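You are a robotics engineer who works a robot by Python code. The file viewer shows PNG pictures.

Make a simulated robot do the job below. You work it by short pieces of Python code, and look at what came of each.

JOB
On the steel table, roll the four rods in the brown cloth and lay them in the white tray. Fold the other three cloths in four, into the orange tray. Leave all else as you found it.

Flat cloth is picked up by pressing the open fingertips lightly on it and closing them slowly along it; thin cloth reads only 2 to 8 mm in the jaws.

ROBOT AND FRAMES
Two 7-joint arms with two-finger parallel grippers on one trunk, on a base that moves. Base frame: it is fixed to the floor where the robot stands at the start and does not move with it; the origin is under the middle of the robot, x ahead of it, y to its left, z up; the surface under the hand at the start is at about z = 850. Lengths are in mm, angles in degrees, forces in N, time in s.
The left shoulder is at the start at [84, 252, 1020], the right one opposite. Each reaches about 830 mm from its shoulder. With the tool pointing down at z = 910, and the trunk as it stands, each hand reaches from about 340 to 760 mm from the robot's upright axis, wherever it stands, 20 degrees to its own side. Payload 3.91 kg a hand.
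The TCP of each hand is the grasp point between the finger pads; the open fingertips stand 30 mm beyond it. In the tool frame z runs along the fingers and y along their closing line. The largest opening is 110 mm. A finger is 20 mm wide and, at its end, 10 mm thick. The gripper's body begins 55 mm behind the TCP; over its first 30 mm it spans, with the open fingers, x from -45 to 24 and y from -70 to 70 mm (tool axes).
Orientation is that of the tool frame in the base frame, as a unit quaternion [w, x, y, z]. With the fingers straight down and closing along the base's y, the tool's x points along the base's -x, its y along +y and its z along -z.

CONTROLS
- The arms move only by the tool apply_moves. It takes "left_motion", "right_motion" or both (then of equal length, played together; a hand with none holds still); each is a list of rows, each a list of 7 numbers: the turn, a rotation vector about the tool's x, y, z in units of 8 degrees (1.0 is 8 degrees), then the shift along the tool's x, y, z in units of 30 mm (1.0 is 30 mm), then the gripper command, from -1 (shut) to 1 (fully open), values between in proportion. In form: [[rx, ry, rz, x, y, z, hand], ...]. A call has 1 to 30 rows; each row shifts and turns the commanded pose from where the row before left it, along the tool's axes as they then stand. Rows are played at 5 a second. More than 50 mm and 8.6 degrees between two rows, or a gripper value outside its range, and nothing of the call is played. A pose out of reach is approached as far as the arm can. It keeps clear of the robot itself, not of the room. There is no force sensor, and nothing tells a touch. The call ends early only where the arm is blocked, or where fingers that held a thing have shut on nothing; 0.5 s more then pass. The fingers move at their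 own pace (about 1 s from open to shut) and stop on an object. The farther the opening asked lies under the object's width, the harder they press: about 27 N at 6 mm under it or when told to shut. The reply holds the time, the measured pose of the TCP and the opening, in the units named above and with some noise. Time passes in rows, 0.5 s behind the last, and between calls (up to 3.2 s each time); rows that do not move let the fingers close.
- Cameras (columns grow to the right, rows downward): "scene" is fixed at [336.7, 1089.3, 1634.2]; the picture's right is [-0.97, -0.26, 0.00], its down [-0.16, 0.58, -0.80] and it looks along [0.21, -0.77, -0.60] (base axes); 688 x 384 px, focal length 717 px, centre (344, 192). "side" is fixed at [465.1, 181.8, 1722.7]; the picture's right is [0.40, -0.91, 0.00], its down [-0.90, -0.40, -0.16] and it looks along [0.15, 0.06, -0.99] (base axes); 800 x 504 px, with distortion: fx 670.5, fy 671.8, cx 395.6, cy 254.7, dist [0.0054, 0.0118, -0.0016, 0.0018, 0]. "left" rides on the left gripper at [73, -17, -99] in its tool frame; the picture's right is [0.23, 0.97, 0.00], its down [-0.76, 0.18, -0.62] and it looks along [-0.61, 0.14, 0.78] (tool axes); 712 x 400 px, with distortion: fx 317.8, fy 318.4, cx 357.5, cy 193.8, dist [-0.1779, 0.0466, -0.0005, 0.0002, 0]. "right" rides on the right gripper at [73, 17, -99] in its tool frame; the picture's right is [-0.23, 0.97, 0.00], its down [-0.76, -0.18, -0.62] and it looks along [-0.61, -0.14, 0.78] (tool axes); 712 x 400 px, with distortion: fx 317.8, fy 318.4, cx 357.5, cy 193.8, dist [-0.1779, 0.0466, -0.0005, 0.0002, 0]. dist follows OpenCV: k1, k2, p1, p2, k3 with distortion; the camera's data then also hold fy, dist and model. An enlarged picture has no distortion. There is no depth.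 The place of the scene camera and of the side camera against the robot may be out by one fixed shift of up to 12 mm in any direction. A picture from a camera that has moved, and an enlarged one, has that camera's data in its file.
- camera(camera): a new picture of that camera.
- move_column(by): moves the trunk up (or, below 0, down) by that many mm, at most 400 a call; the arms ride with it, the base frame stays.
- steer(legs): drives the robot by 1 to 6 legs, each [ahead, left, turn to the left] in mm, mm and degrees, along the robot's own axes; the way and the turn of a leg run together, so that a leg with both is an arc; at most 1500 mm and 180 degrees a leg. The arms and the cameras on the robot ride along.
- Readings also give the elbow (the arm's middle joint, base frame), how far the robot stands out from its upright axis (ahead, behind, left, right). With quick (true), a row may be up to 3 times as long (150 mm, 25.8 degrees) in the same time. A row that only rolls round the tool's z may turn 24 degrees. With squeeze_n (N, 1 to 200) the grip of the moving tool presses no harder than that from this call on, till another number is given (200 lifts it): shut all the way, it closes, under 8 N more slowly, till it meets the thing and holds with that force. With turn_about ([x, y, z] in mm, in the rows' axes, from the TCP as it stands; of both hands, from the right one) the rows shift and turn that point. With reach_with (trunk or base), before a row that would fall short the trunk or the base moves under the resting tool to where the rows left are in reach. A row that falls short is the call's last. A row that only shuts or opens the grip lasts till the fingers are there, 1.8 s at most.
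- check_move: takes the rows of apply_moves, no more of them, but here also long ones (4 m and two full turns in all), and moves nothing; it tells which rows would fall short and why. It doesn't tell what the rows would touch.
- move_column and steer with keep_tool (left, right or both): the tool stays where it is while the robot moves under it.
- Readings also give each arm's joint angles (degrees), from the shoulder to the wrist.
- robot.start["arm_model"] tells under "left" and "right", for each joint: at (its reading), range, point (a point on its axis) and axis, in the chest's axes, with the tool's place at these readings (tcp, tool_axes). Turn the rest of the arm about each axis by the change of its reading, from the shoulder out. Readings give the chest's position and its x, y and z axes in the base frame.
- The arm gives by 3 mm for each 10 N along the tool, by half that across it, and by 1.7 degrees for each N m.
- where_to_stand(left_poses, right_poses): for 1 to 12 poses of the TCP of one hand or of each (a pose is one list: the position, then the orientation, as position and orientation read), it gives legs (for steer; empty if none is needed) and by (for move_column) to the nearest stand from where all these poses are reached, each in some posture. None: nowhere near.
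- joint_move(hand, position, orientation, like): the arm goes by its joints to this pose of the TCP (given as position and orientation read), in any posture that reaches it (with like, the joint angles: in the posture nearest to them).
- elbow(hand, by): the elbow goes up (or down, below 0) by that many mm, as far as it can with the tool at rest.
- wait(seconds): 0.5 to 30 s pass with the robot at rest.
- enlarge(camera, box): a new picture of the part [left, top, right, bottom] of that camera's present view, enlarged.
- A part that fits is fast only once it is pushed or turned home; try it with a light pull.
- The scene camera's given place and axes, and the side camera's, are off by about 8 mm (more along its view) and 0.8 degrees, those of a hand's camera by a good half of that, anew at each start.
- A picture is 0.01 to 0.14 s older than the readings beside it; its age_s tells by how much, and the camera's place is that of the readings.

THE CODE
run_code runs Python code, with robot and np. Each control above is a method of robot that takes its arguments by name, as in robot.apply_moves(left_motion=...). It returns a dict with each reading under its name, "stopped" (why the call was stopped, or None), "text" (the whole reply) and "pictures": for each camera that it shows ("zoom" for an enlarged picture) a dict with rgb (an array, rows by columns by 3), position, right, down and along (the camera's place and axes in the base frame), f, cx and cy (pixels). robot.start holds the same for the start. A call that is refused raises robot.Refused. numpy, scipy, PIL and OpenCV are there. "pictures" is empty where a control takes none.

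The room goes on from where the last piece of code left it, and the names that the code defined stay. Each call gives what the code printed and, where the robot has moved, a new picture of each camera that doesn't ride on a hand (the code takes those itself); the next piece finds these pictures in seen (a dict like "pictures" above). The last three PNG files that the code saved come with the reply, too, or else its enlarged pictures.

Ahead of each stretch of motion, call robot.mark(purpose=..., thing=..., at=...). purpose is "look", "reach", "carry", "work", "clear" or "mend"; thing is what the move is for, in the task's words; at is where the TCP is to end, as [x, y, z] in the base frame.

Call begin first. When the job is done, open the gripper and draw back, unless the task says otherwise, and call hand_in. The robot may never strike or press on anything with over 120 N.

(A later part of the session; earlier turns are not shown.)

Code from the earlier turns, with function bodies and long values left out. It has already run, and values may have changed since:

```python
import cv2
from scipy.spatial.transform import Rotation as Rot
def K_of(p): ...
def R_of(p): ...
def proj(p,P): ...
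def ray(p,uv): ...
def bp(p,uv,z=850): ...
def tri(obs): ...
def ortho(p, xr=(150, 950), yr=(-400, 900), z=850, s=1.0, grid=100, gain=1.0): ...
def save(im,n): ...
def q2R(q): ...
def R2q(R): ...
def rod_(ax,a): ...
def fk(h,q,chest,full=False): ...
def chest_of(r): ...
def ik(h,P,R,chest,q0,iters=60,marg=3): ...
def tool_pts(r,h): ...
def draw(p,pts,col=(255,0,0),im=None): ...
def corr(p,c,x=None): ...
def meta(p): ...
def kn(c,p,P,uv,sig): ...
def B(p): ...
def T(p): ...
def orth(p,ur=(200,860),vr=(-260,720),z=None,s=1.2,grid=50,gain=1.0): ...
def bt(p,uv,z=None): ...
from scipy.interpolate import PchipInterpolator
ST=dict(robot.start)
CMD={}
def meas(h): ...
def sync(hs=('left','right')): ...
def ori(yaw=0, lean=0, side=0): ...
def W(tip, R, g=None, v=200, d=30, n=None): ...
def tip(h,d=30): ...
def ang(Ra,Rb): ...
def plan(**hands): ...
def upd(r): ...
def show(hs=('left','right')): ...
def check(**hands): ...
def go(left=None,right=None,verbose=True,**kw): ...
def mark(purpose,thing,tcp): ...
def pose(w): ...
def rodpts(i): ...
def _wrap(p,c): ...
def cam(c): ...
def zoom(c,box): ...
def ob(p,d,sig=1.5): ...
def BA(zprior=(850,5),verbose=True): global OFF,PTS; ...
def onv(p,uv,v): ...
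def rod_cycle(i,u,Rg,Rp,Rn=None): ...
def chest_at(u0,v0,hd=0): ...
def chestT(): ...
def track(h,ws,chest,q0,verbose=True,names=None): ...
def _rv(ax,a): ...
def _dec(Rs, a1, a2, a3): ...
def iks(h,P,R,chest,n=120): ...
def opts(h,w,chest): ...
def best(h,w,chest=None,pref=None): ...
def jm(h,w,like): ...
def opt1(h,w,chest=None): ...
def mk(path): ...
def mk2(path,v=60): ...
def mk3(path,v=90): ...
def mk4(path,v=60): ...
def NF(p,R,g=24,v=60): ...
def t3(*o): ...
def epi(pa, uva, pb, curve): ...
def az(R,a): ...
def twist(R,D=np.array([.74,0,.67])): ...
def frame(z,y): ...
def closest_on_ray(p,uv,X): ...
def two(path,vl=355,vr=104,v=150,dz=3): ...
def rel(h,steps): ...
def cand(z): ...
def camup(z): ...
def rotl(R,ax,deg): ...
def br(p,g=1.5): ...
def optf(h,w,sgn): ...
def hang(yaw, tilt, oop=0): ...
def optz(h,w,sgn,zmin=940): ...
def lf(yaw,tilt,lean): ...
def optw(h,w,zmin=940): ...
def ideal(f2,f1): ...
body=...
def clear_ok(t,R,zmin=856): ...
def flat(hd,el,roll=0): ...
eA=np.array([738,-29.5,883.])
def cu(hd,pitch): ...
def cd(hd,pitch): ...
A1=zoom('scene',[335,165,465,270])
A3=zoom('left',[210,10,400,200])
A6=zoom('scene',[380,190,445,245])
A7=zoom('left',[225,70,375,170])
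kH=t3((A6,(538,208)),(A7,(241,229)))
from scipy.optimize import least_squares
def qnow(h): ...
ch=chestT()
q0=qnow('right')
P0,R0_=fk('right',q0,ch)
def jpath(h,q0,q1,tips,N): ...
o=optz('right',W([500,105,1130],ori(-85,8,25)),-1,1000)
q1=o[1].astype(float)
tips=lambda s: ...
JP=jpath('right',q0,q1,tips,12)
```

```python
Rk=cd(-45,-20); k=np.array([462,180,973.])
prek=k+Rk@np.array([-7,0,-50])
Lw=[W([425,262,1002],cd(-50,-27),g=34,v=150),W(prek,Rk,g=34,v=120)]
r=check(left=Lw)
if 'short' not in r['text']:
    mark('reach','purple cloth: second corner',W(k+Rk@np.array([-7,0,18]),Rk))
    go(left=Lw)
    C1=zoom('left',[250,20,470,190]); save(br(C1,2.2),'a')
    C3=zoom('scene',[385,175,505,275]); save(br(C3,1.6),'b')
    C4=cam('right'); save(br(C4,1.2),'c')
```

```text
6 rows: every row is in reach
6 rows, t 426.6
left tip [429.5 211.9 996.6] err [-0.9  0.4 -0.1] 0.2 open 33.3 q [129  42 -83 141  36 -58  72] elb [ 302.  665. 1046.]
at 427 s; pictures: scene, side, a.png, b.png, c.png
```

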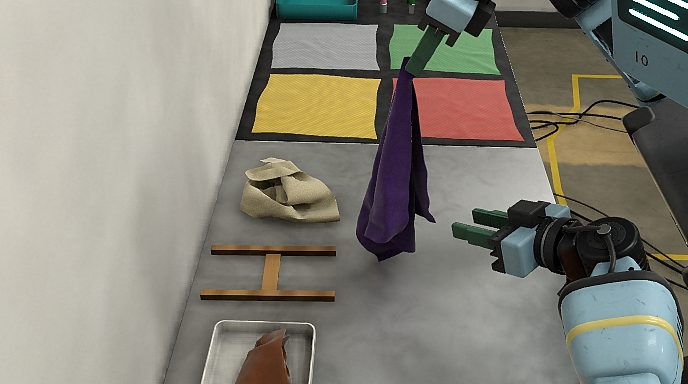

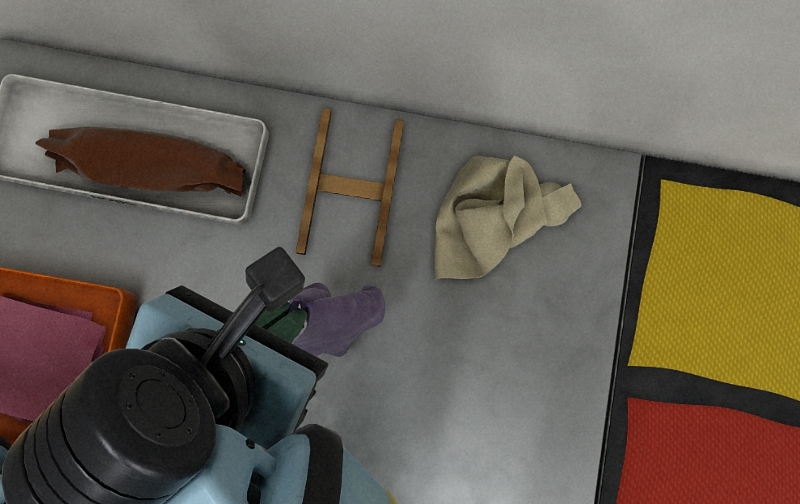

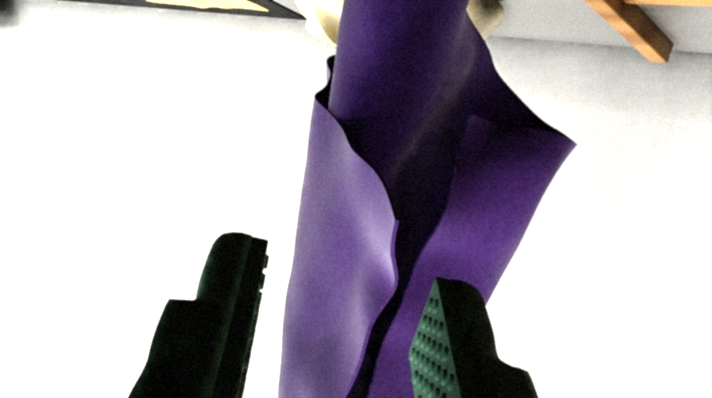

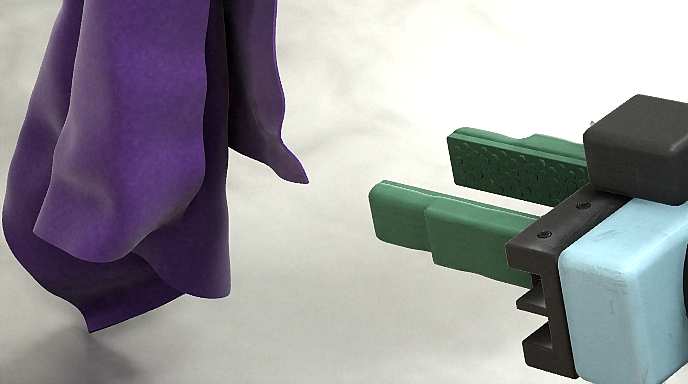

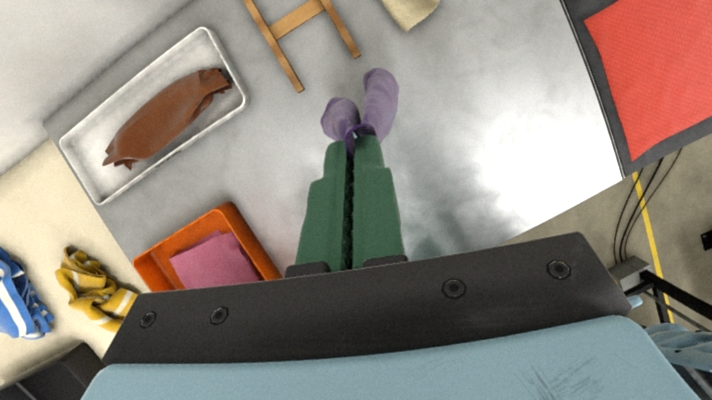

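```python
p,R=meas('left'); t=p+R[:,2]*30; g=ST['left_opening']/2
k=t3((C1,(397,220)),(C3,(307,183)))
o=t3((C1,(267,241)),(C3,(456,184))); print('finger',(R.T@(o-t)).round(1),'expected',[10,-g,0])
print('corner',(R.T@(k-t)).round(1))
for uv in [(283,179),(265,165),(232,144)]:
    X=epi(C3,uv,C1,[(397,220),(390,195),(377,170),(352,148),(340,122),(316,96)]); print('  low',(R.T@(X-t)).round(1))
for uv in [(300,162),(282,140),(283,105),(277,50)]:
    X=epi(C3,uv,C1,[(397,220),(395,250),(396,283),(370,330),(360,375),(348,398)]); print('  top',(R.T@(X-t)).round(1))
ims=[]
for i in range(4):
    q=zoom('left',[320,70,420,140]); ims.append(cv2.resize(br(q,2.2),None,fx=0.6,fy=0.6)); robot.camera(camera='side')
save(np.vstack([np.hstack(ims[:2]),np.hstack(ims[2:])]),'a')
```

```text
[467.8 193.4 979.3] [0. 0.]
[415.1 201.8 987.4] [0.3 0.3]
finger [  9.7 -17.3   0.3] expected [10, -16.65, 0]
corner [ 2.5 14.  43.6]
[474.7 177.9 968.2] 0.1
  low [ 7.6  8.  62.4]
[482.3 180.4 976.6] 0.0
  low [-1.6 15.1 62.8]
[490.9 137.4 951.7] 0.0
  low [  9.4  -9.2 105.6]
[471.2 193.3 989. ] 0.0
  top [-7.5 16.3 42.6]
[478.2 190.5 996.8] 0.0
  top [-17.2  19.3  46.5]
[ 478.6  186.1 1009.5] 0.0
  top [-30.3  16.4  45.4]
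[ 482.3  181.8 1031.4] 0.1
  top [-52.7  15.9  43.2]
at 427 s; pictures: a.png
```

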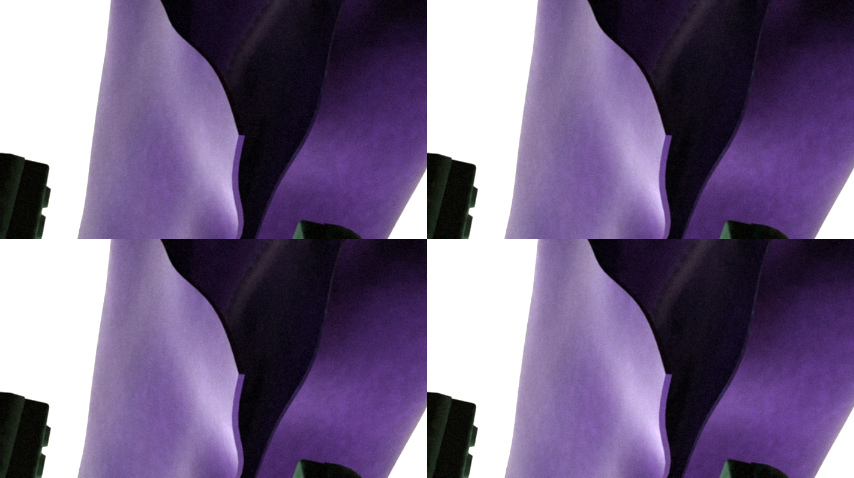

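```python
Rk2=cd(-52,-18); gk=k+Rk2@np.array([-7,-2,18])
mark('reach','purple cloth: second corner',W(gk,Rk2))
go(left=[W(gk-Rk2[:,2]*32,Rk2,g=34,v=80),W(gk,Rk2,g=32,v=60)])
C1=zoom('left',[280,60,440,200]); save(br(C1,2.2),'a')
C3=zoom('scene',[395,185,485,260]); save(br(C3,1.6),'b')
```

```text
6 rows, t 428.4
left tip [477.8 176.9 979.6] err [-0.3 -0.2 -0.8] 0.3 open 33.3 q [126  39 -86 128  35 -43  64] elb [ 315.  648. 1028.]
at 429 s; pictures: scene, side, a.png, b.png
```

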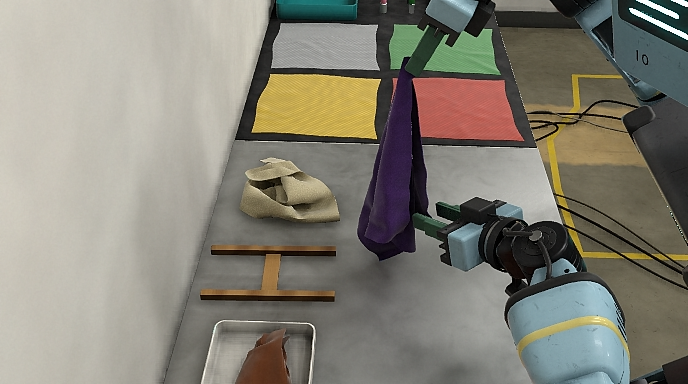

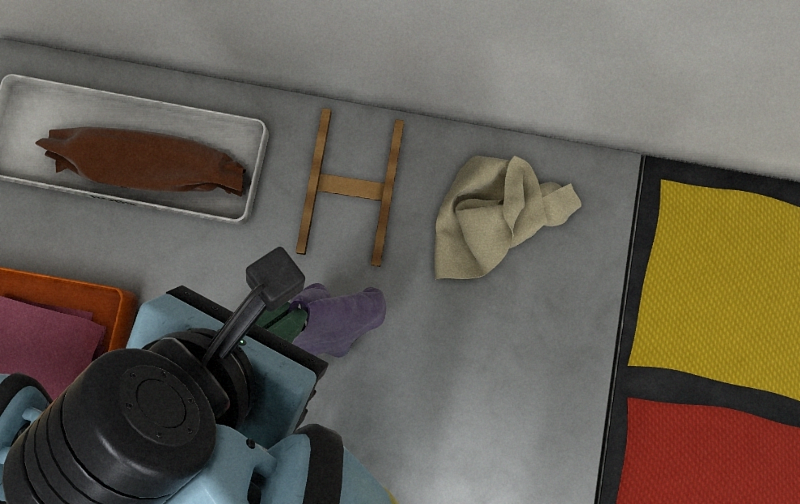

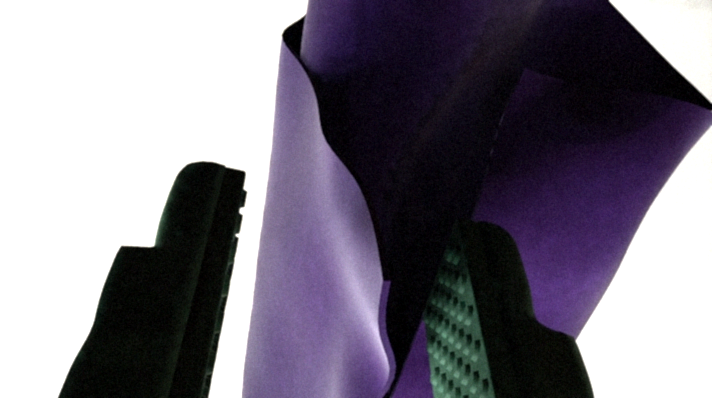

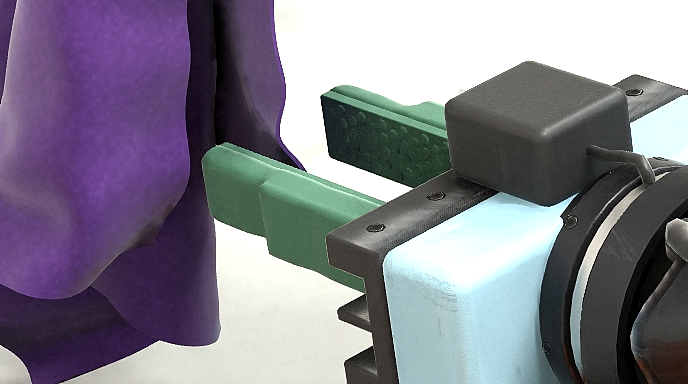

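```python
p,R=meas('left'); t=p+R[:,2]*30
k=epi(C1,(387,281),C3,[(281,150),(300,166),(318,188)]); kk=R.T@(k-t); print(kk.round(1))
if -24<kk[2]<-11 and -3<kk[0]<11:
    g2=gk+Rk2@np.array([0,3,np.clip(kk[2]+18,-3,4)])
    go(left=[W(g2,Rk2,g=0,n=4),W(g2,Rk2,g=0,n=1)])
    C1=zoom('left',[280,60,440,200]); save(br(C1,2.2),'a')
```

```text
[469.7 194.7 980. ] 1.8
[  5.5   4.7 -18.2]
5 rows, t 434.9
left tip [479.6 178.9 979.8] err [-0.8 -0.1 -0.6] 0.3 open 2.0 q [126  39 -86 128  35 -42  64] elb [ 315.  649. 1029.]
at 436 s; pictures: scene, side, a.png
```

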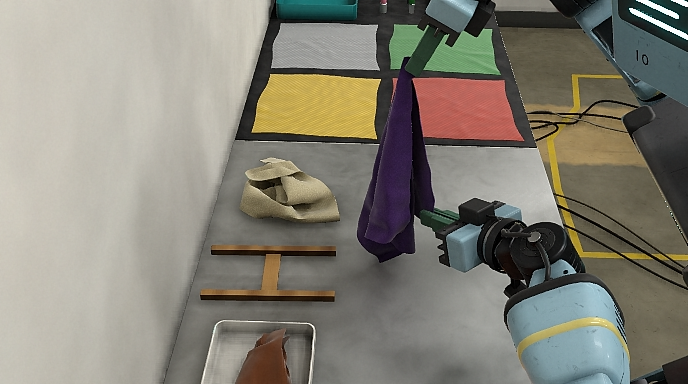

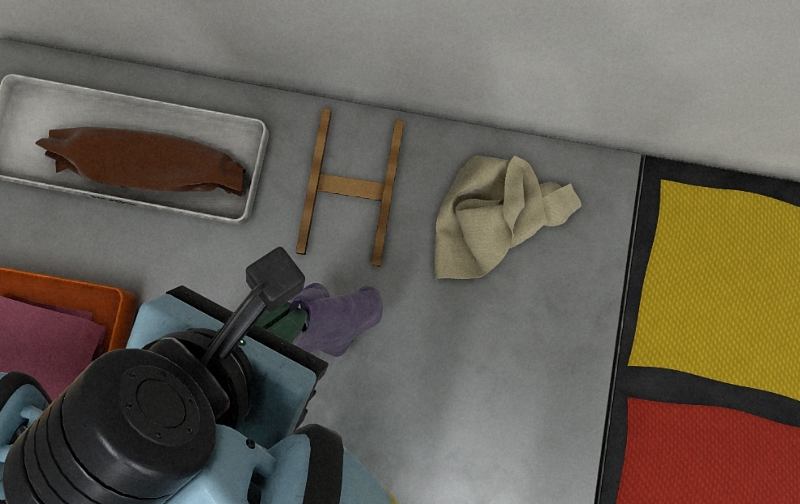

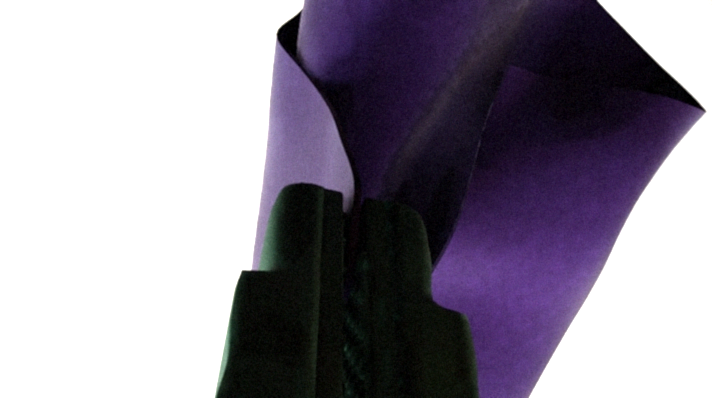

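```python
ch=chestT(); q0=qnow('right')
Rend=ori(-88,8,20); o=optz('right',W([500,106,1132],Rend),-1,1000); q1=o[1].astype(float)
tips=lambda s: np.array([510,155,1200])+(np.array([515,150,1135])-[510,155,1200])*min(1,s*2.5)+np.array([-15,-44,-3])*max(0,(s-0.6)/0.4)
JP=jpath('right',q0,q1,tips,12)
Rw=[W(t,R,g=0,v=150) for q,t,R,e in JP[:-1]]+[W([500,106,1132],Rend,g=0,v=80)]
from scipy.spatial.transform import Slerp
sl=Slerp([0,0.5,1],Rot.from_matrix([CMD['left'][1],ori(-75,14,-35),ori(-90,8,5)]))
tl0=CMD['left'][0]+30*CMD['left'][1][:,2]
pl_=PchipInterpolator([0,0.33,0.66,0.83,1],[tl0,[485,260,1010],[495,318,1080],[498,336,1110],[500,352,1126]])
Lw=[W(pl_(i/12),sl(i/12).as_matrix(),g=0,v=150) for i in range(1,13)]
print([round(np.linalg.norm(a['p']+30*a['R'][:,2]-b['p']-30*b['R'][:,2])) for a,b in zip(Lw,Rw)])
r=check(left=Lw,right=Rw)
```

```text
[210, 197, 186, 177, 171, 172, 174, 185, 198, 213, 230, 246]
51 rows: every row is in reach
at 436 s; pictures: scene, side
```

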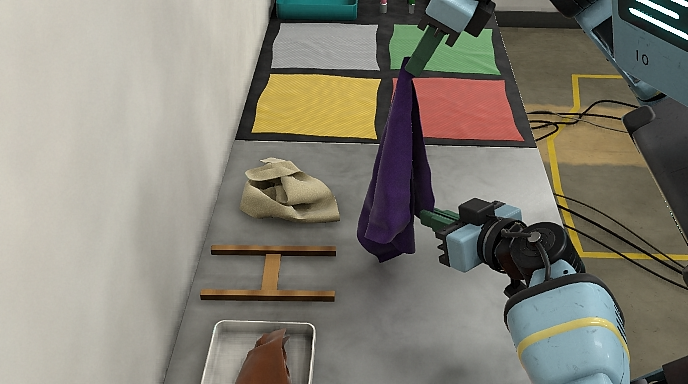

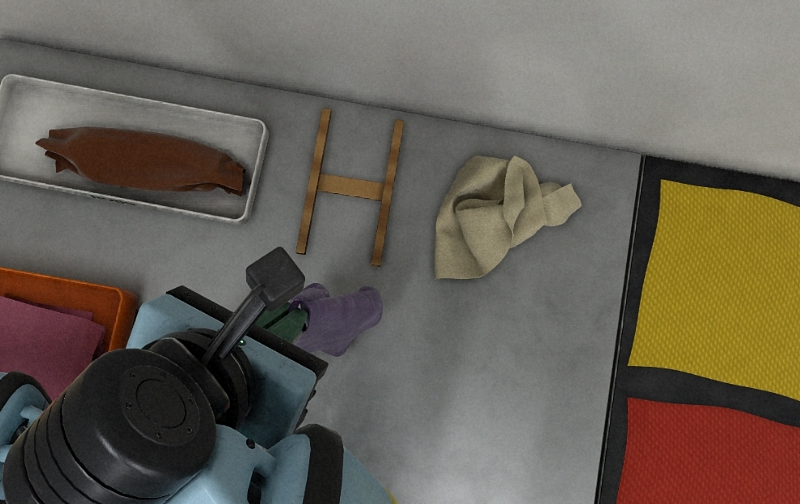

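```python
idx=[0,2,4,5,6,8,10,11]
L2=[Lw[i] for i in idx]; R2=[Rw[i] for i in idx]
r=check(left=L2,right=R2)
if 'short' in r['text']: L2,R2=Lw,Rw
mark('work','purple cloth: unwind and spread it',R2[-1])
go(left=L2,right=R2)
pl=cam('left'); pr=cam('right'); save(np.vstack([br(pl,1.3),br(pr,1.3)]),'a')
A1=zoom('scene',[330,80,550,384]); save(br(A1),'b')
A2=zoom('side',[60,220,460,480]); save(br(A2),'c')
```

```text
49 rows: every row is in reach
49 rows, t 446.5
left tip [ 499.3  351.9 1125.3] err [-0.7 -0.  -0.7] 0.3 open 2.0 q [ 161   21  -89   72  110 -112  -37] elb [ 296.  554. 1211.]
right tip [ 499.6  106.8 1131. ] err [-0.5  0.7 -1. ] 0.5 open 2.0 q [ 152   28  -75   77  113 -100  149] elb [ 309. -172. 1167.]
at 447 s; pictures: scene, side, a.png, b.png, c.png
```

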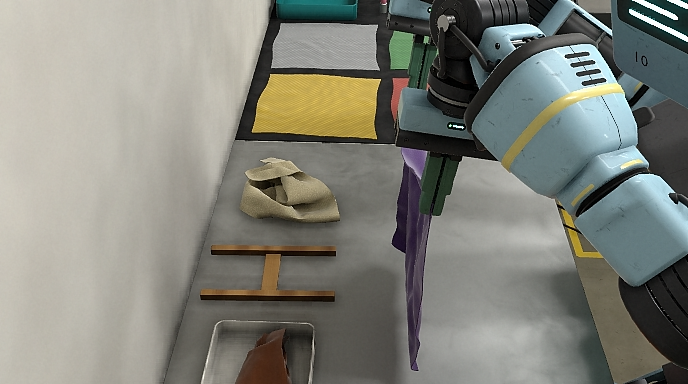

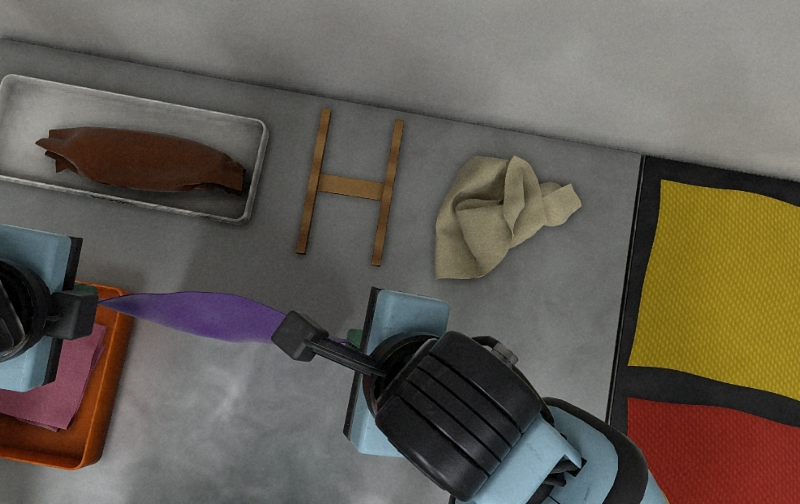

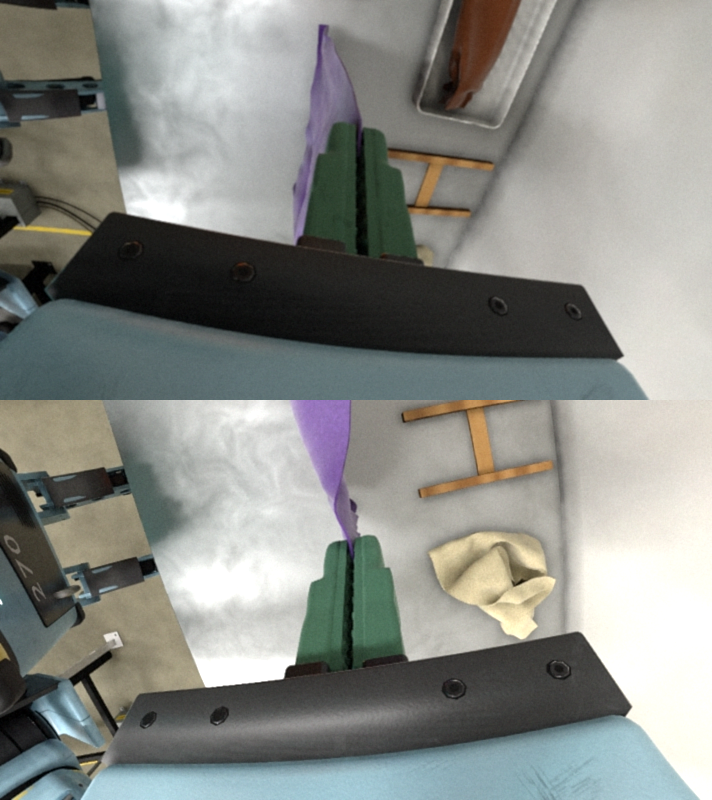

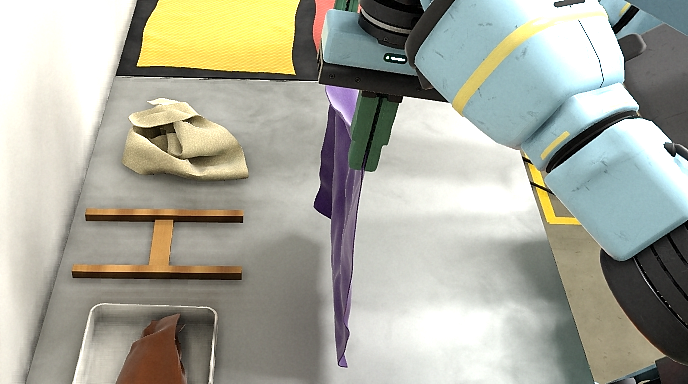

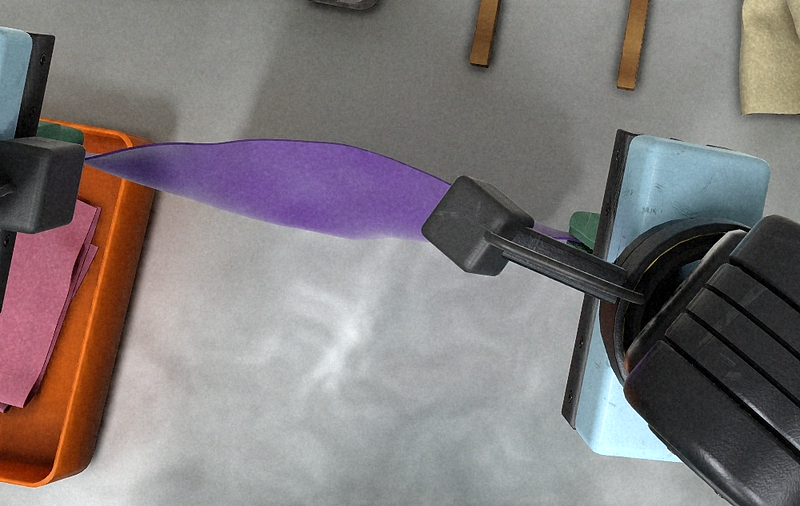

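```python
u0=508
pp=[(-2,1112,6,-88),(-20,1094,4,-87),(-60,1050,2,-85),(-116,1001,0,-83),(-178,958,-3,-81)]
Lw=[W([u0+du,354,z-2],ori(-90,l,5),g=0,v=120) for du,z,l,yw in pp]
Rw=[W([u0+du,100,z+5],ori(yw,l,20),g=0,v=120) for du,z,l,yw in pp]
r=check(left=Lw,right=Rw)
if 'short' not in r['text']:
    mark('work','purple cloth: lay it out flat',Rw[-1])
    go(left=Lw,right=Rw)
    ps=cam('side'); save(orth(ps,(280,620),(20,440),846,2.5,50,1.4),'a')
    pl=cam('left'); pr=cam('right'); save(np.vstack([br(pl,1.3),br(pr,1.3)]),'b')
    z=zoom('scene',[380,150,620,384]); save(br(z,1.3),'c')
```

```text
14 rows: every row is in reach
14 rows, t 450.6
left tip [328.7 353.9 954.8] err [-1.4 -0.  -1.1] 0.4 open 2.0 q [153  37 -91 122 120 -96  -4] elb [ 289.  639. 1153.]
right tip [329.6 100.6 960.5] err [-0.5  0.7 -2.5] 0.2 open 2.0 q [138  47 -76 126 118 -84 164] elb [ 278. -265. 1085.]
at 451 s; pictures: scene, side, a.png, b.png, c.png
```

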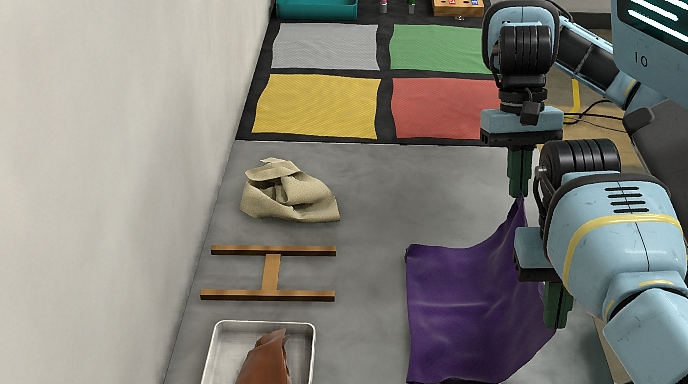

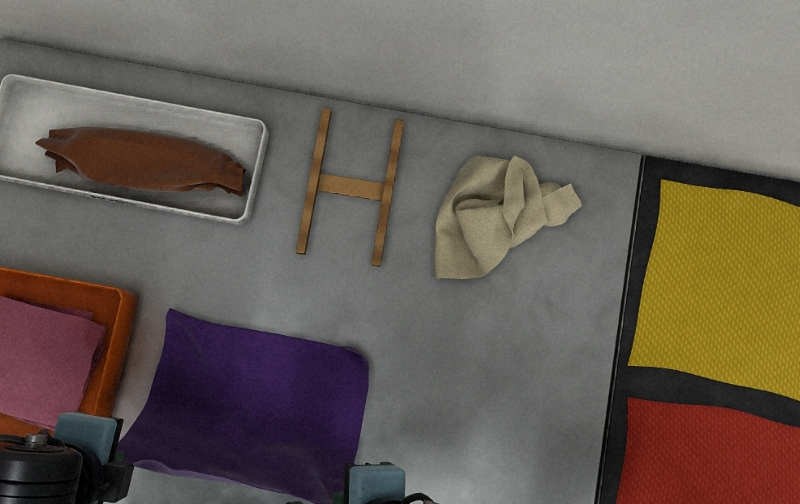

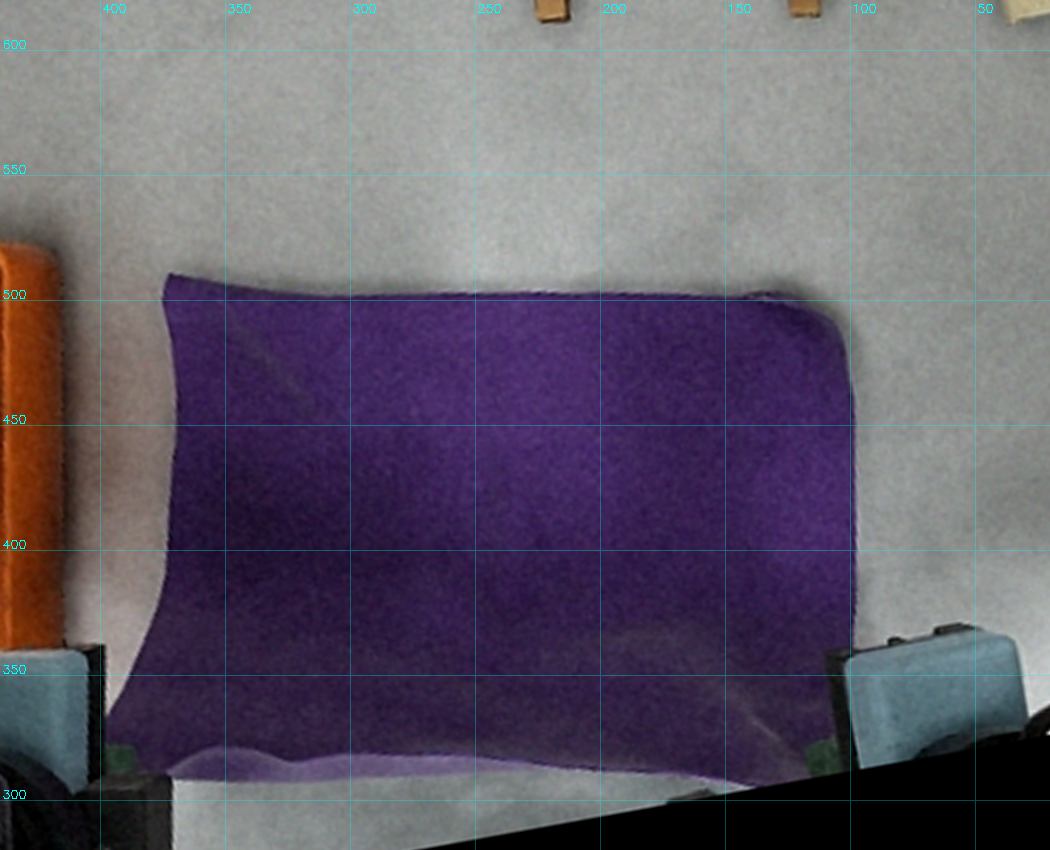

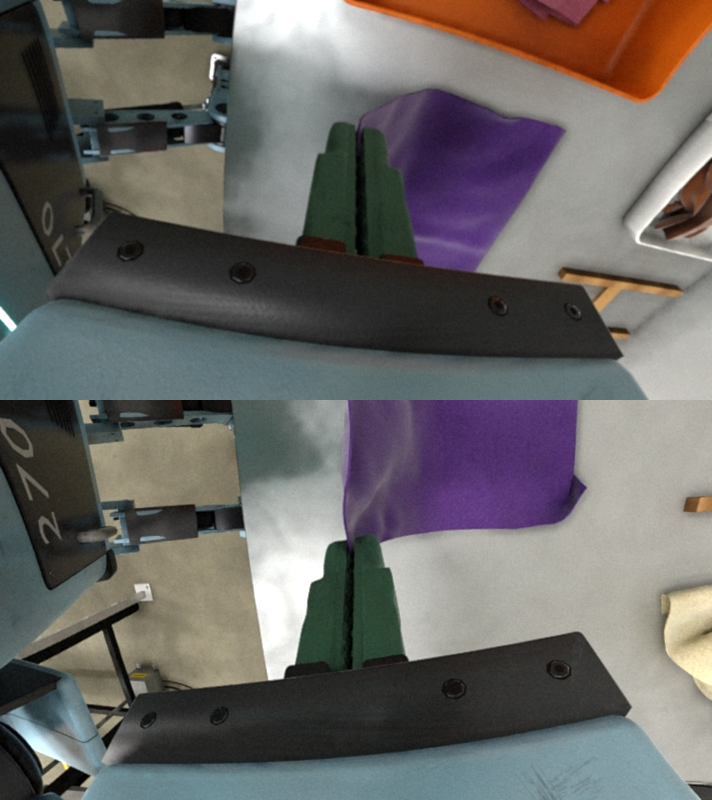

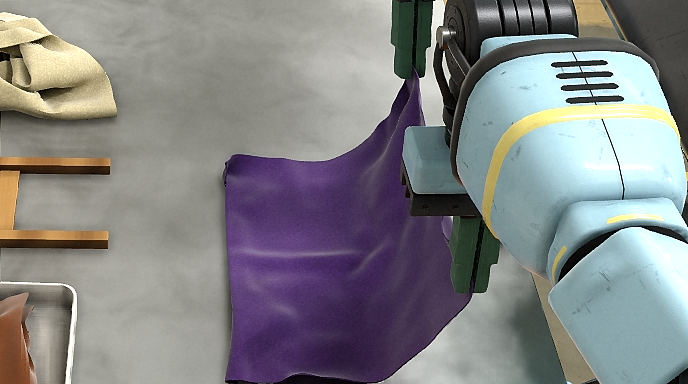

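```python
B1=zoom('right',[520,50,620,140]); save(br(B1,1.8),'a')
B2=zoom('scene',[392,232,442,272]); save(br(B2,1.8),'b')
B3=zoom('side',[325,332,385,380]); save(br(B3,1.8),'c')
```

```text
at 451 s; pictures: a.png, b.png, c.png
```

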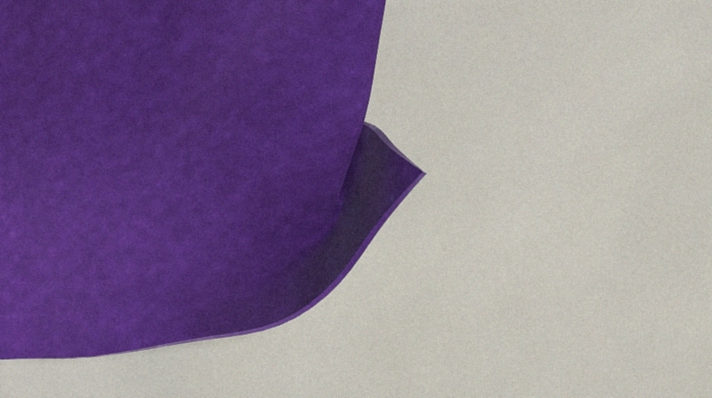

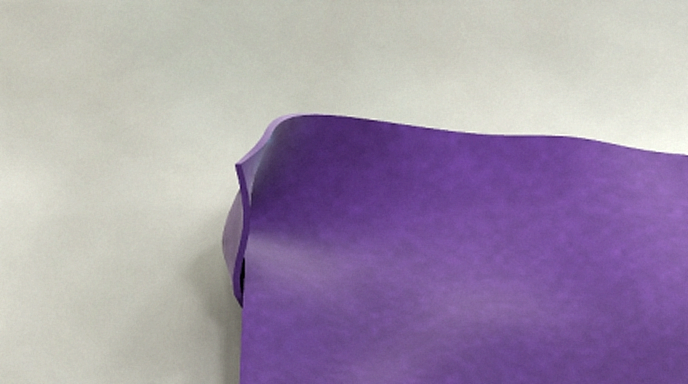

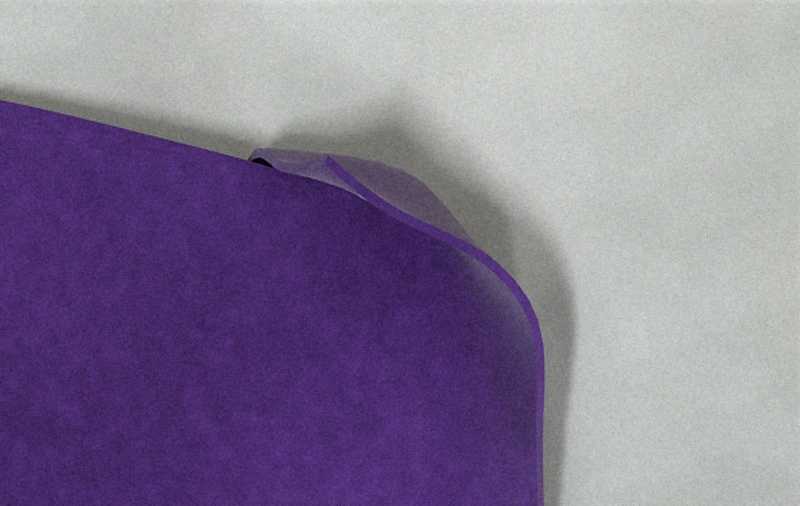

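```python
pfl=[(370,361,955,-9,5),(414,369,938,-18,5),(449,375,903,-30,4),(464,374,869,-38,3),(481,365,859.5,-40,3)]
pfr=[(371,107,960,-10,-83,18),(416,114,943,-19,-86,16),(451,120,907,-30,-89,13),(466,119,872,-37,-90,11),(484,108,863.5,-39,-90,10)]
Lw=[W([u,v,z],ori(-90,l,sd),g=0,v=130) for u,v,z,l,sd in pfl]
Rw=[W([u,v,z],ori(yw,l,sd),g=0,v=130) for u,v,z,l,yw,sd in pfr]
Lw[-1]['v']=60
print([clear_ok(w['p']+30*w['R'][:,2],w['R']) for w in Lw],(np.array(pfr[-1][:3])+body@Rw[-1]['R'].T)[:,2].min())
r=check(left=Lw,right=Rw)
if 'short' not in r['text']:
    mark('work','purple cloth: first fold',Rw[-1])
    go(left=Lw,right=Rw)
    ps=cam('side'); save(orth(ps,(280,620),(20,440),846,2.5,50,1.4),'a')
    pl=cam('left'); pr=cam('right'); save(np.vstack([br(pl,1.3),br(pr,1.3)]),'b')
    z=zoom('scene',[340,170,600,384]); save(br(z,1.3),'c')
```

```text
[True, True, True, True, True] 877.3565062740902
12 rows: every row is in reach
12 rows, t 453.9
left tip [479.8 364.9 858.8] err [-1.2 -0.1 -0.6] 0.1 open 2.0 q [ 133   15 -108   56  129 -115  -47] elb [ 364.  523. 1062.]
right tip [484.2 109.  862.9] err [ 0.   0.9 -0.5] 0.4 open 2.0 q [ 127   14  -93   55  127 -112  133] elb [ 368.  -96. 1034.]
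at 454 s; pictures: scene, side, a.png, b.png, c.png
```

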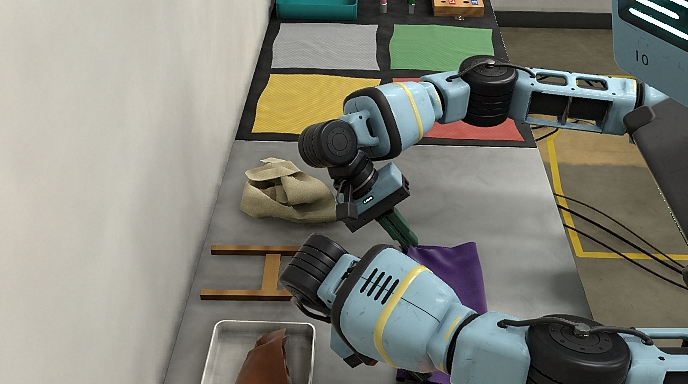

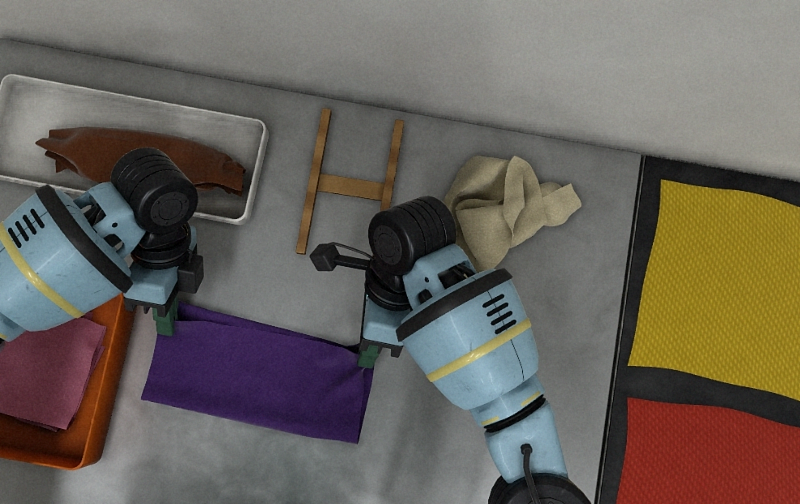

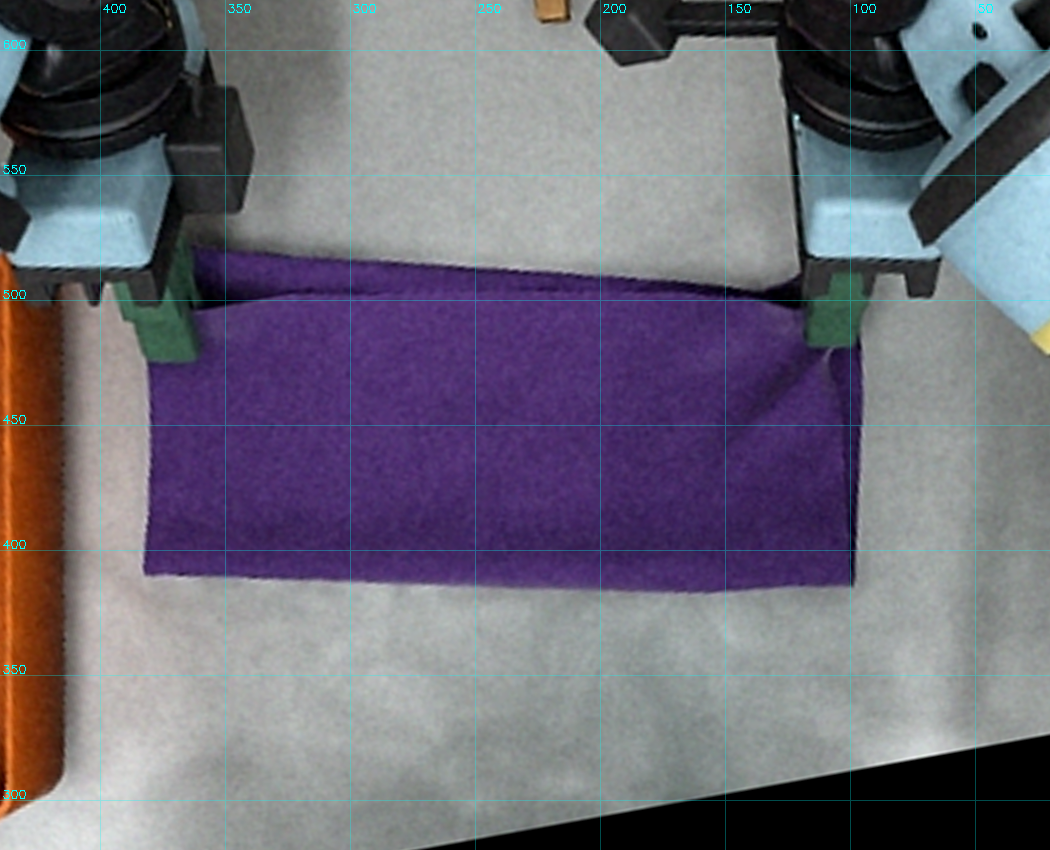

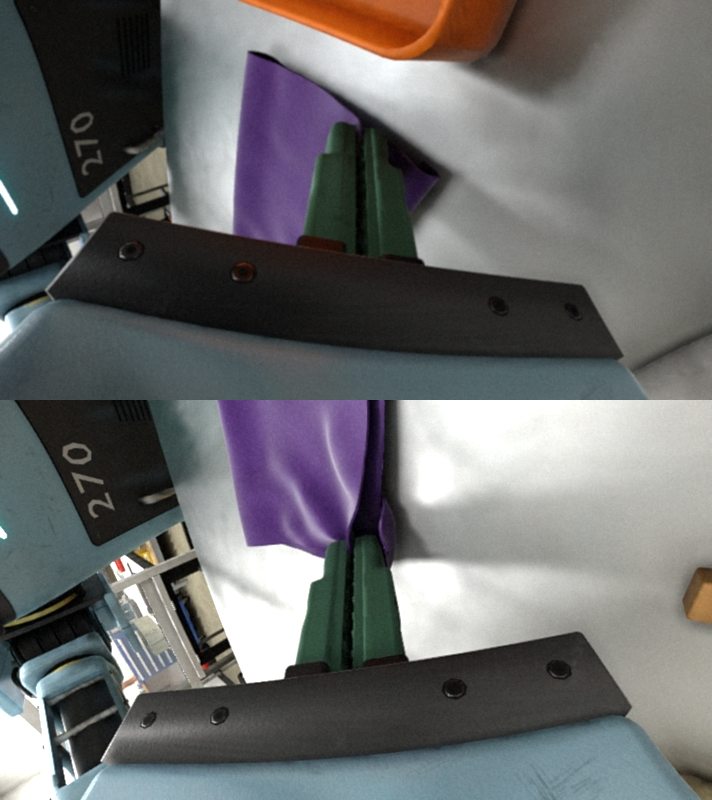

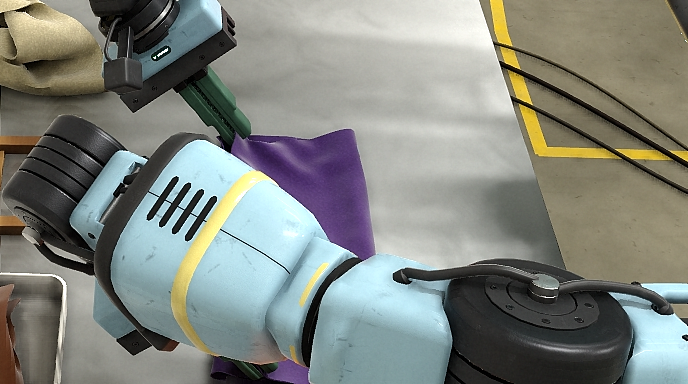

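```python
RL=ori(-90,-36,2); RR=ori(-90,-38,10)
tl=np.array([492,363,859.5]); tr=np.array([486,106,863.5])
tl1=tl-RL[:,1]*8.5; tr1=tr-RR[:,1]*8.5
Lw=[W(tl,RL,g=0,n=2),W(tl1,RL,g=19,n=3),W(tl1+[24,1,1],RL,g=19,v=70),W(tl1+[38,0,24],ori(-92,-30,0),g=19,v=120),W(tl1+[32,-12,68],ori(-105,-18,-3),g=35,v=200)]
Rw=[W(tr,RR,g=0,n=2),W(tr1,RR,g=19,n=3),W(tr1+[23,-7,0],RR,g=19,v=70),W(tr1+[40,-12,22],ori(-88,-33,7),g=19,v=120),W(tr1+[52,-28,70],ori(-75,-18,0),g=22,v=200)]
r=check(left=Lw,right=Rw)
if 'short' not in r['text']:
    mark('clear','purple cloth',Rw[-1])
    go(left=Lw,right=Rw)
    ps=cam('side'); save(orth(ps,(280,620),(20,440),846,2.5,50,1.4),'a')
    pl=cam('left'); pr=cam('right'); save(np.vstack([br(pl,1.3),br(pr,1.3)]),'b')
    z=zoom('scene',[340,170,600,384]); save(br(z,1.3),'c')
```

```text
12 rows: every row is in reach
12 rows, t 456.8
left tip [516.2 350.6 932.6] err [-0.9 -0.2  0.1] 0.1 open 35.4 q [ 143   21 -101   66  122 -104  -59] elb [ 344.  555. 1115.]
right tip [531.5  77.5 937.3] err [ 0.   0.6 -1.3] 0.5 open 22.3 q [ 142   16  -99   59  118 -108  120] elb [ 353. -105. 1112.]
at 457 s; pictures: scene, side, a.png, b.png, c.png
```

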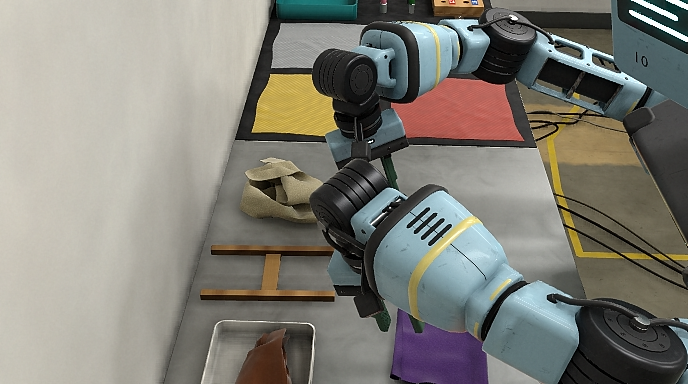

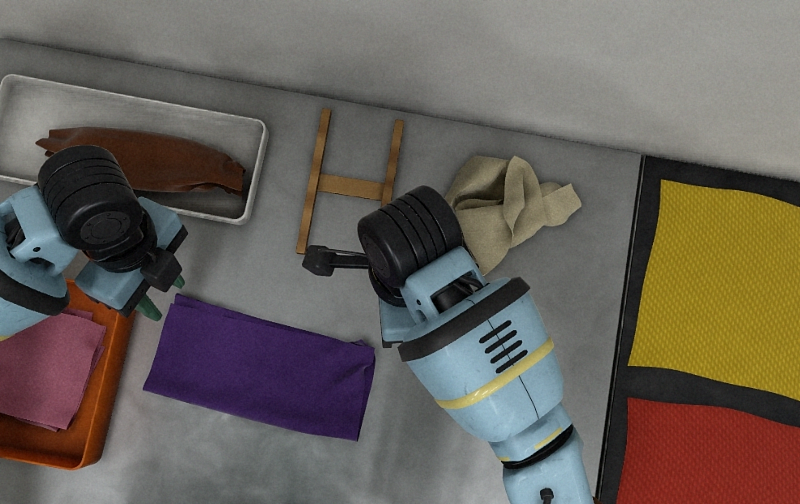

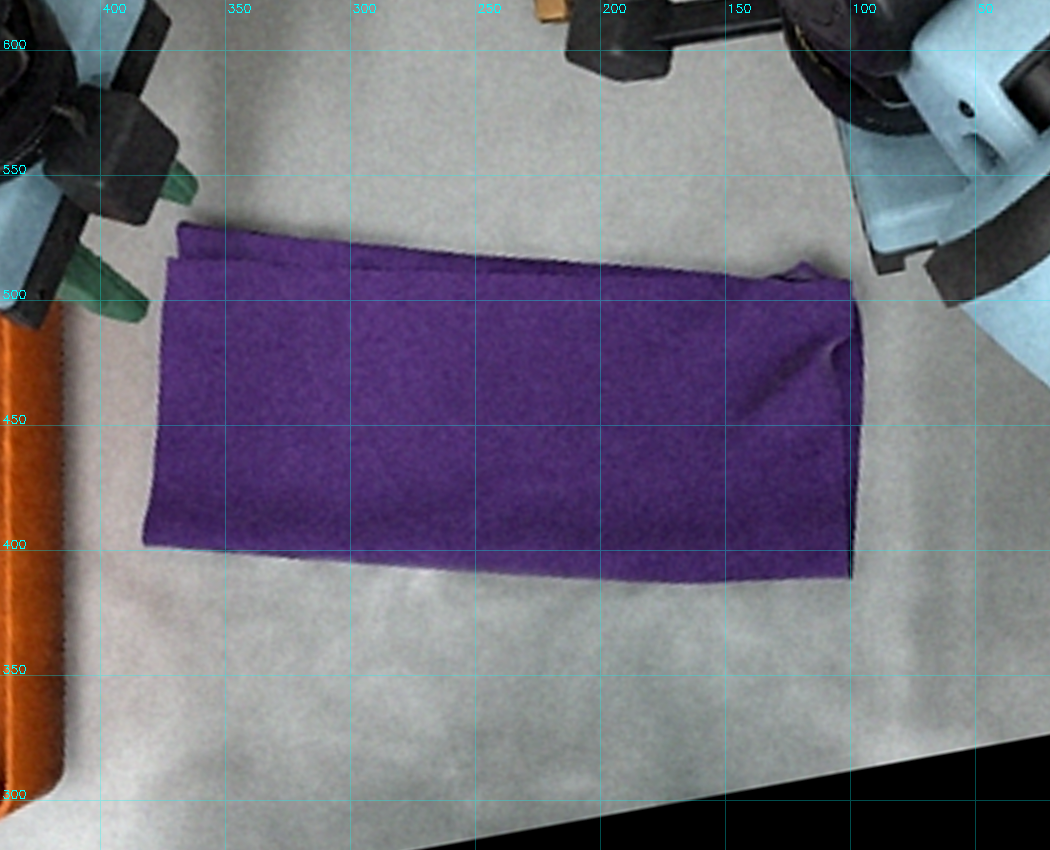

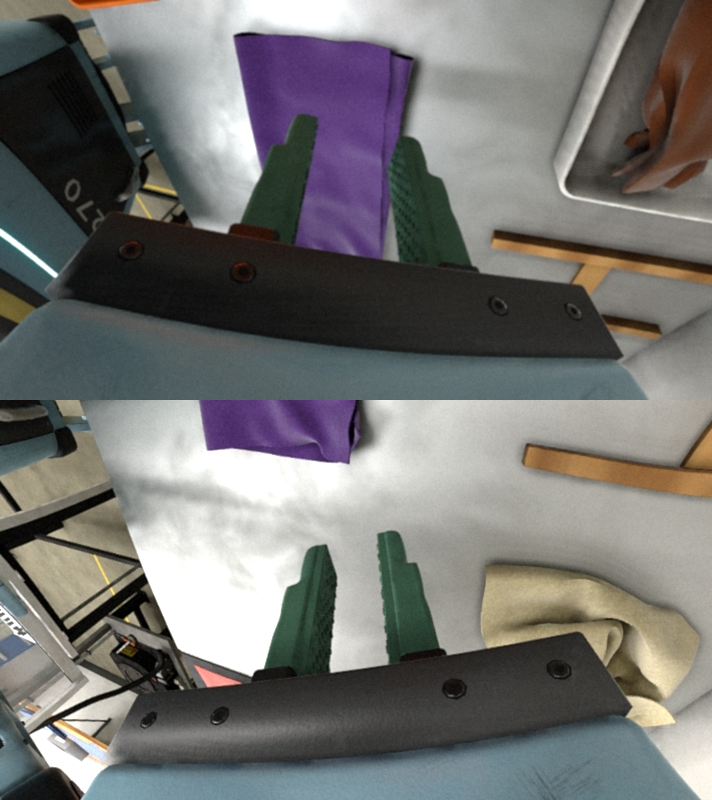

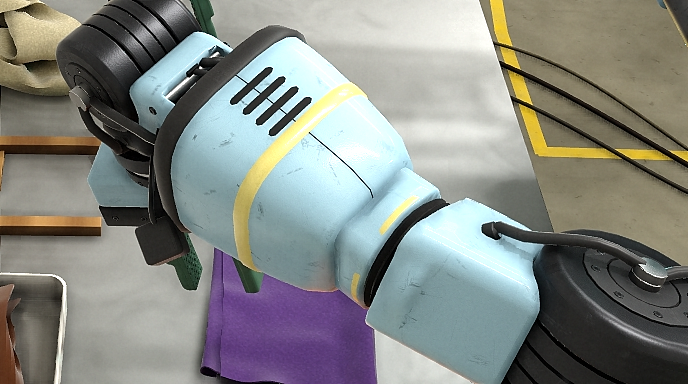

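```python
Rl=ori(-183.5,0); cl=np.array([431,235.5,0.])
Lw=[W([475,295,925],ori(-145,-8,0),g=55,v=200),W(cl+[0,0,885],Rl,g=66,v=200),W(cl+[0,0,851],Rl,g=66,v=80)]
Re=flat(-57,36,180); print(Re.round(2))
ge=eA+Re[:,2]*16-Re[:,1]*3; pre=ge-Re[:,2]*55
Rw=[W([600,35,960],ori(-25,2,-14),g=22,v=200),W(pre-Re[:,2]*25+[-10,0,6],Re,g=22,v=200),W(pre,Re,g=22,v=120)]
print(optz('right',W(ge,Re),-1),optz('right',W(pre,Re),-1))
r=check(left=Lw,right=Rw)
if 'short' not in r['text']:
    mark('reach','purple cloth: middle of the folded strip',Lw[-1])
    go(left=Lw,right=Rw)
    pl=cam('left'); pr=cam('right'); save(np.vstack([br(pl,1.3),br(pr,1.1)]),'b')
    save(orth(pl,(350,550),(70,410),849,2.5,50,1.5),'a')
    H1=zoom('right',[220,0,480,200]); save(br(H1,1.2),'c')
```

```text
[[-0.84 -0.32  0.44]
 [-0.54  0.49 -0.68]
 [ 0.   -0.81 -0.59]]
(26, array([123,   3, -89,  35,  34, -89,   0]), array([ 372.,  -29., 1010.])) (25, array([ 135,    2, -113,   44,   60,  -90,   10]), array([ 369.,  -25., 1068.]))
21 rows: every row is in reach
21 rows, t 461.6
left tip [430.4 235.7 850. ] err [-0.6  0.2 -1. ] 0.0 open 64.4 q [ 138   18  -97  100  102  -85 -102] elb [ 357.  535. 1090.]
right tip [722.   -3.5 908.5] err [0.1 1.  0.1] 0.3 open 22.3 q [ 138    0 -122   44   69  -86   12] elb [ 366.  -17. 1081.]
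at 462 s; pictures: scene, side, b.png, a.png, c.png
```

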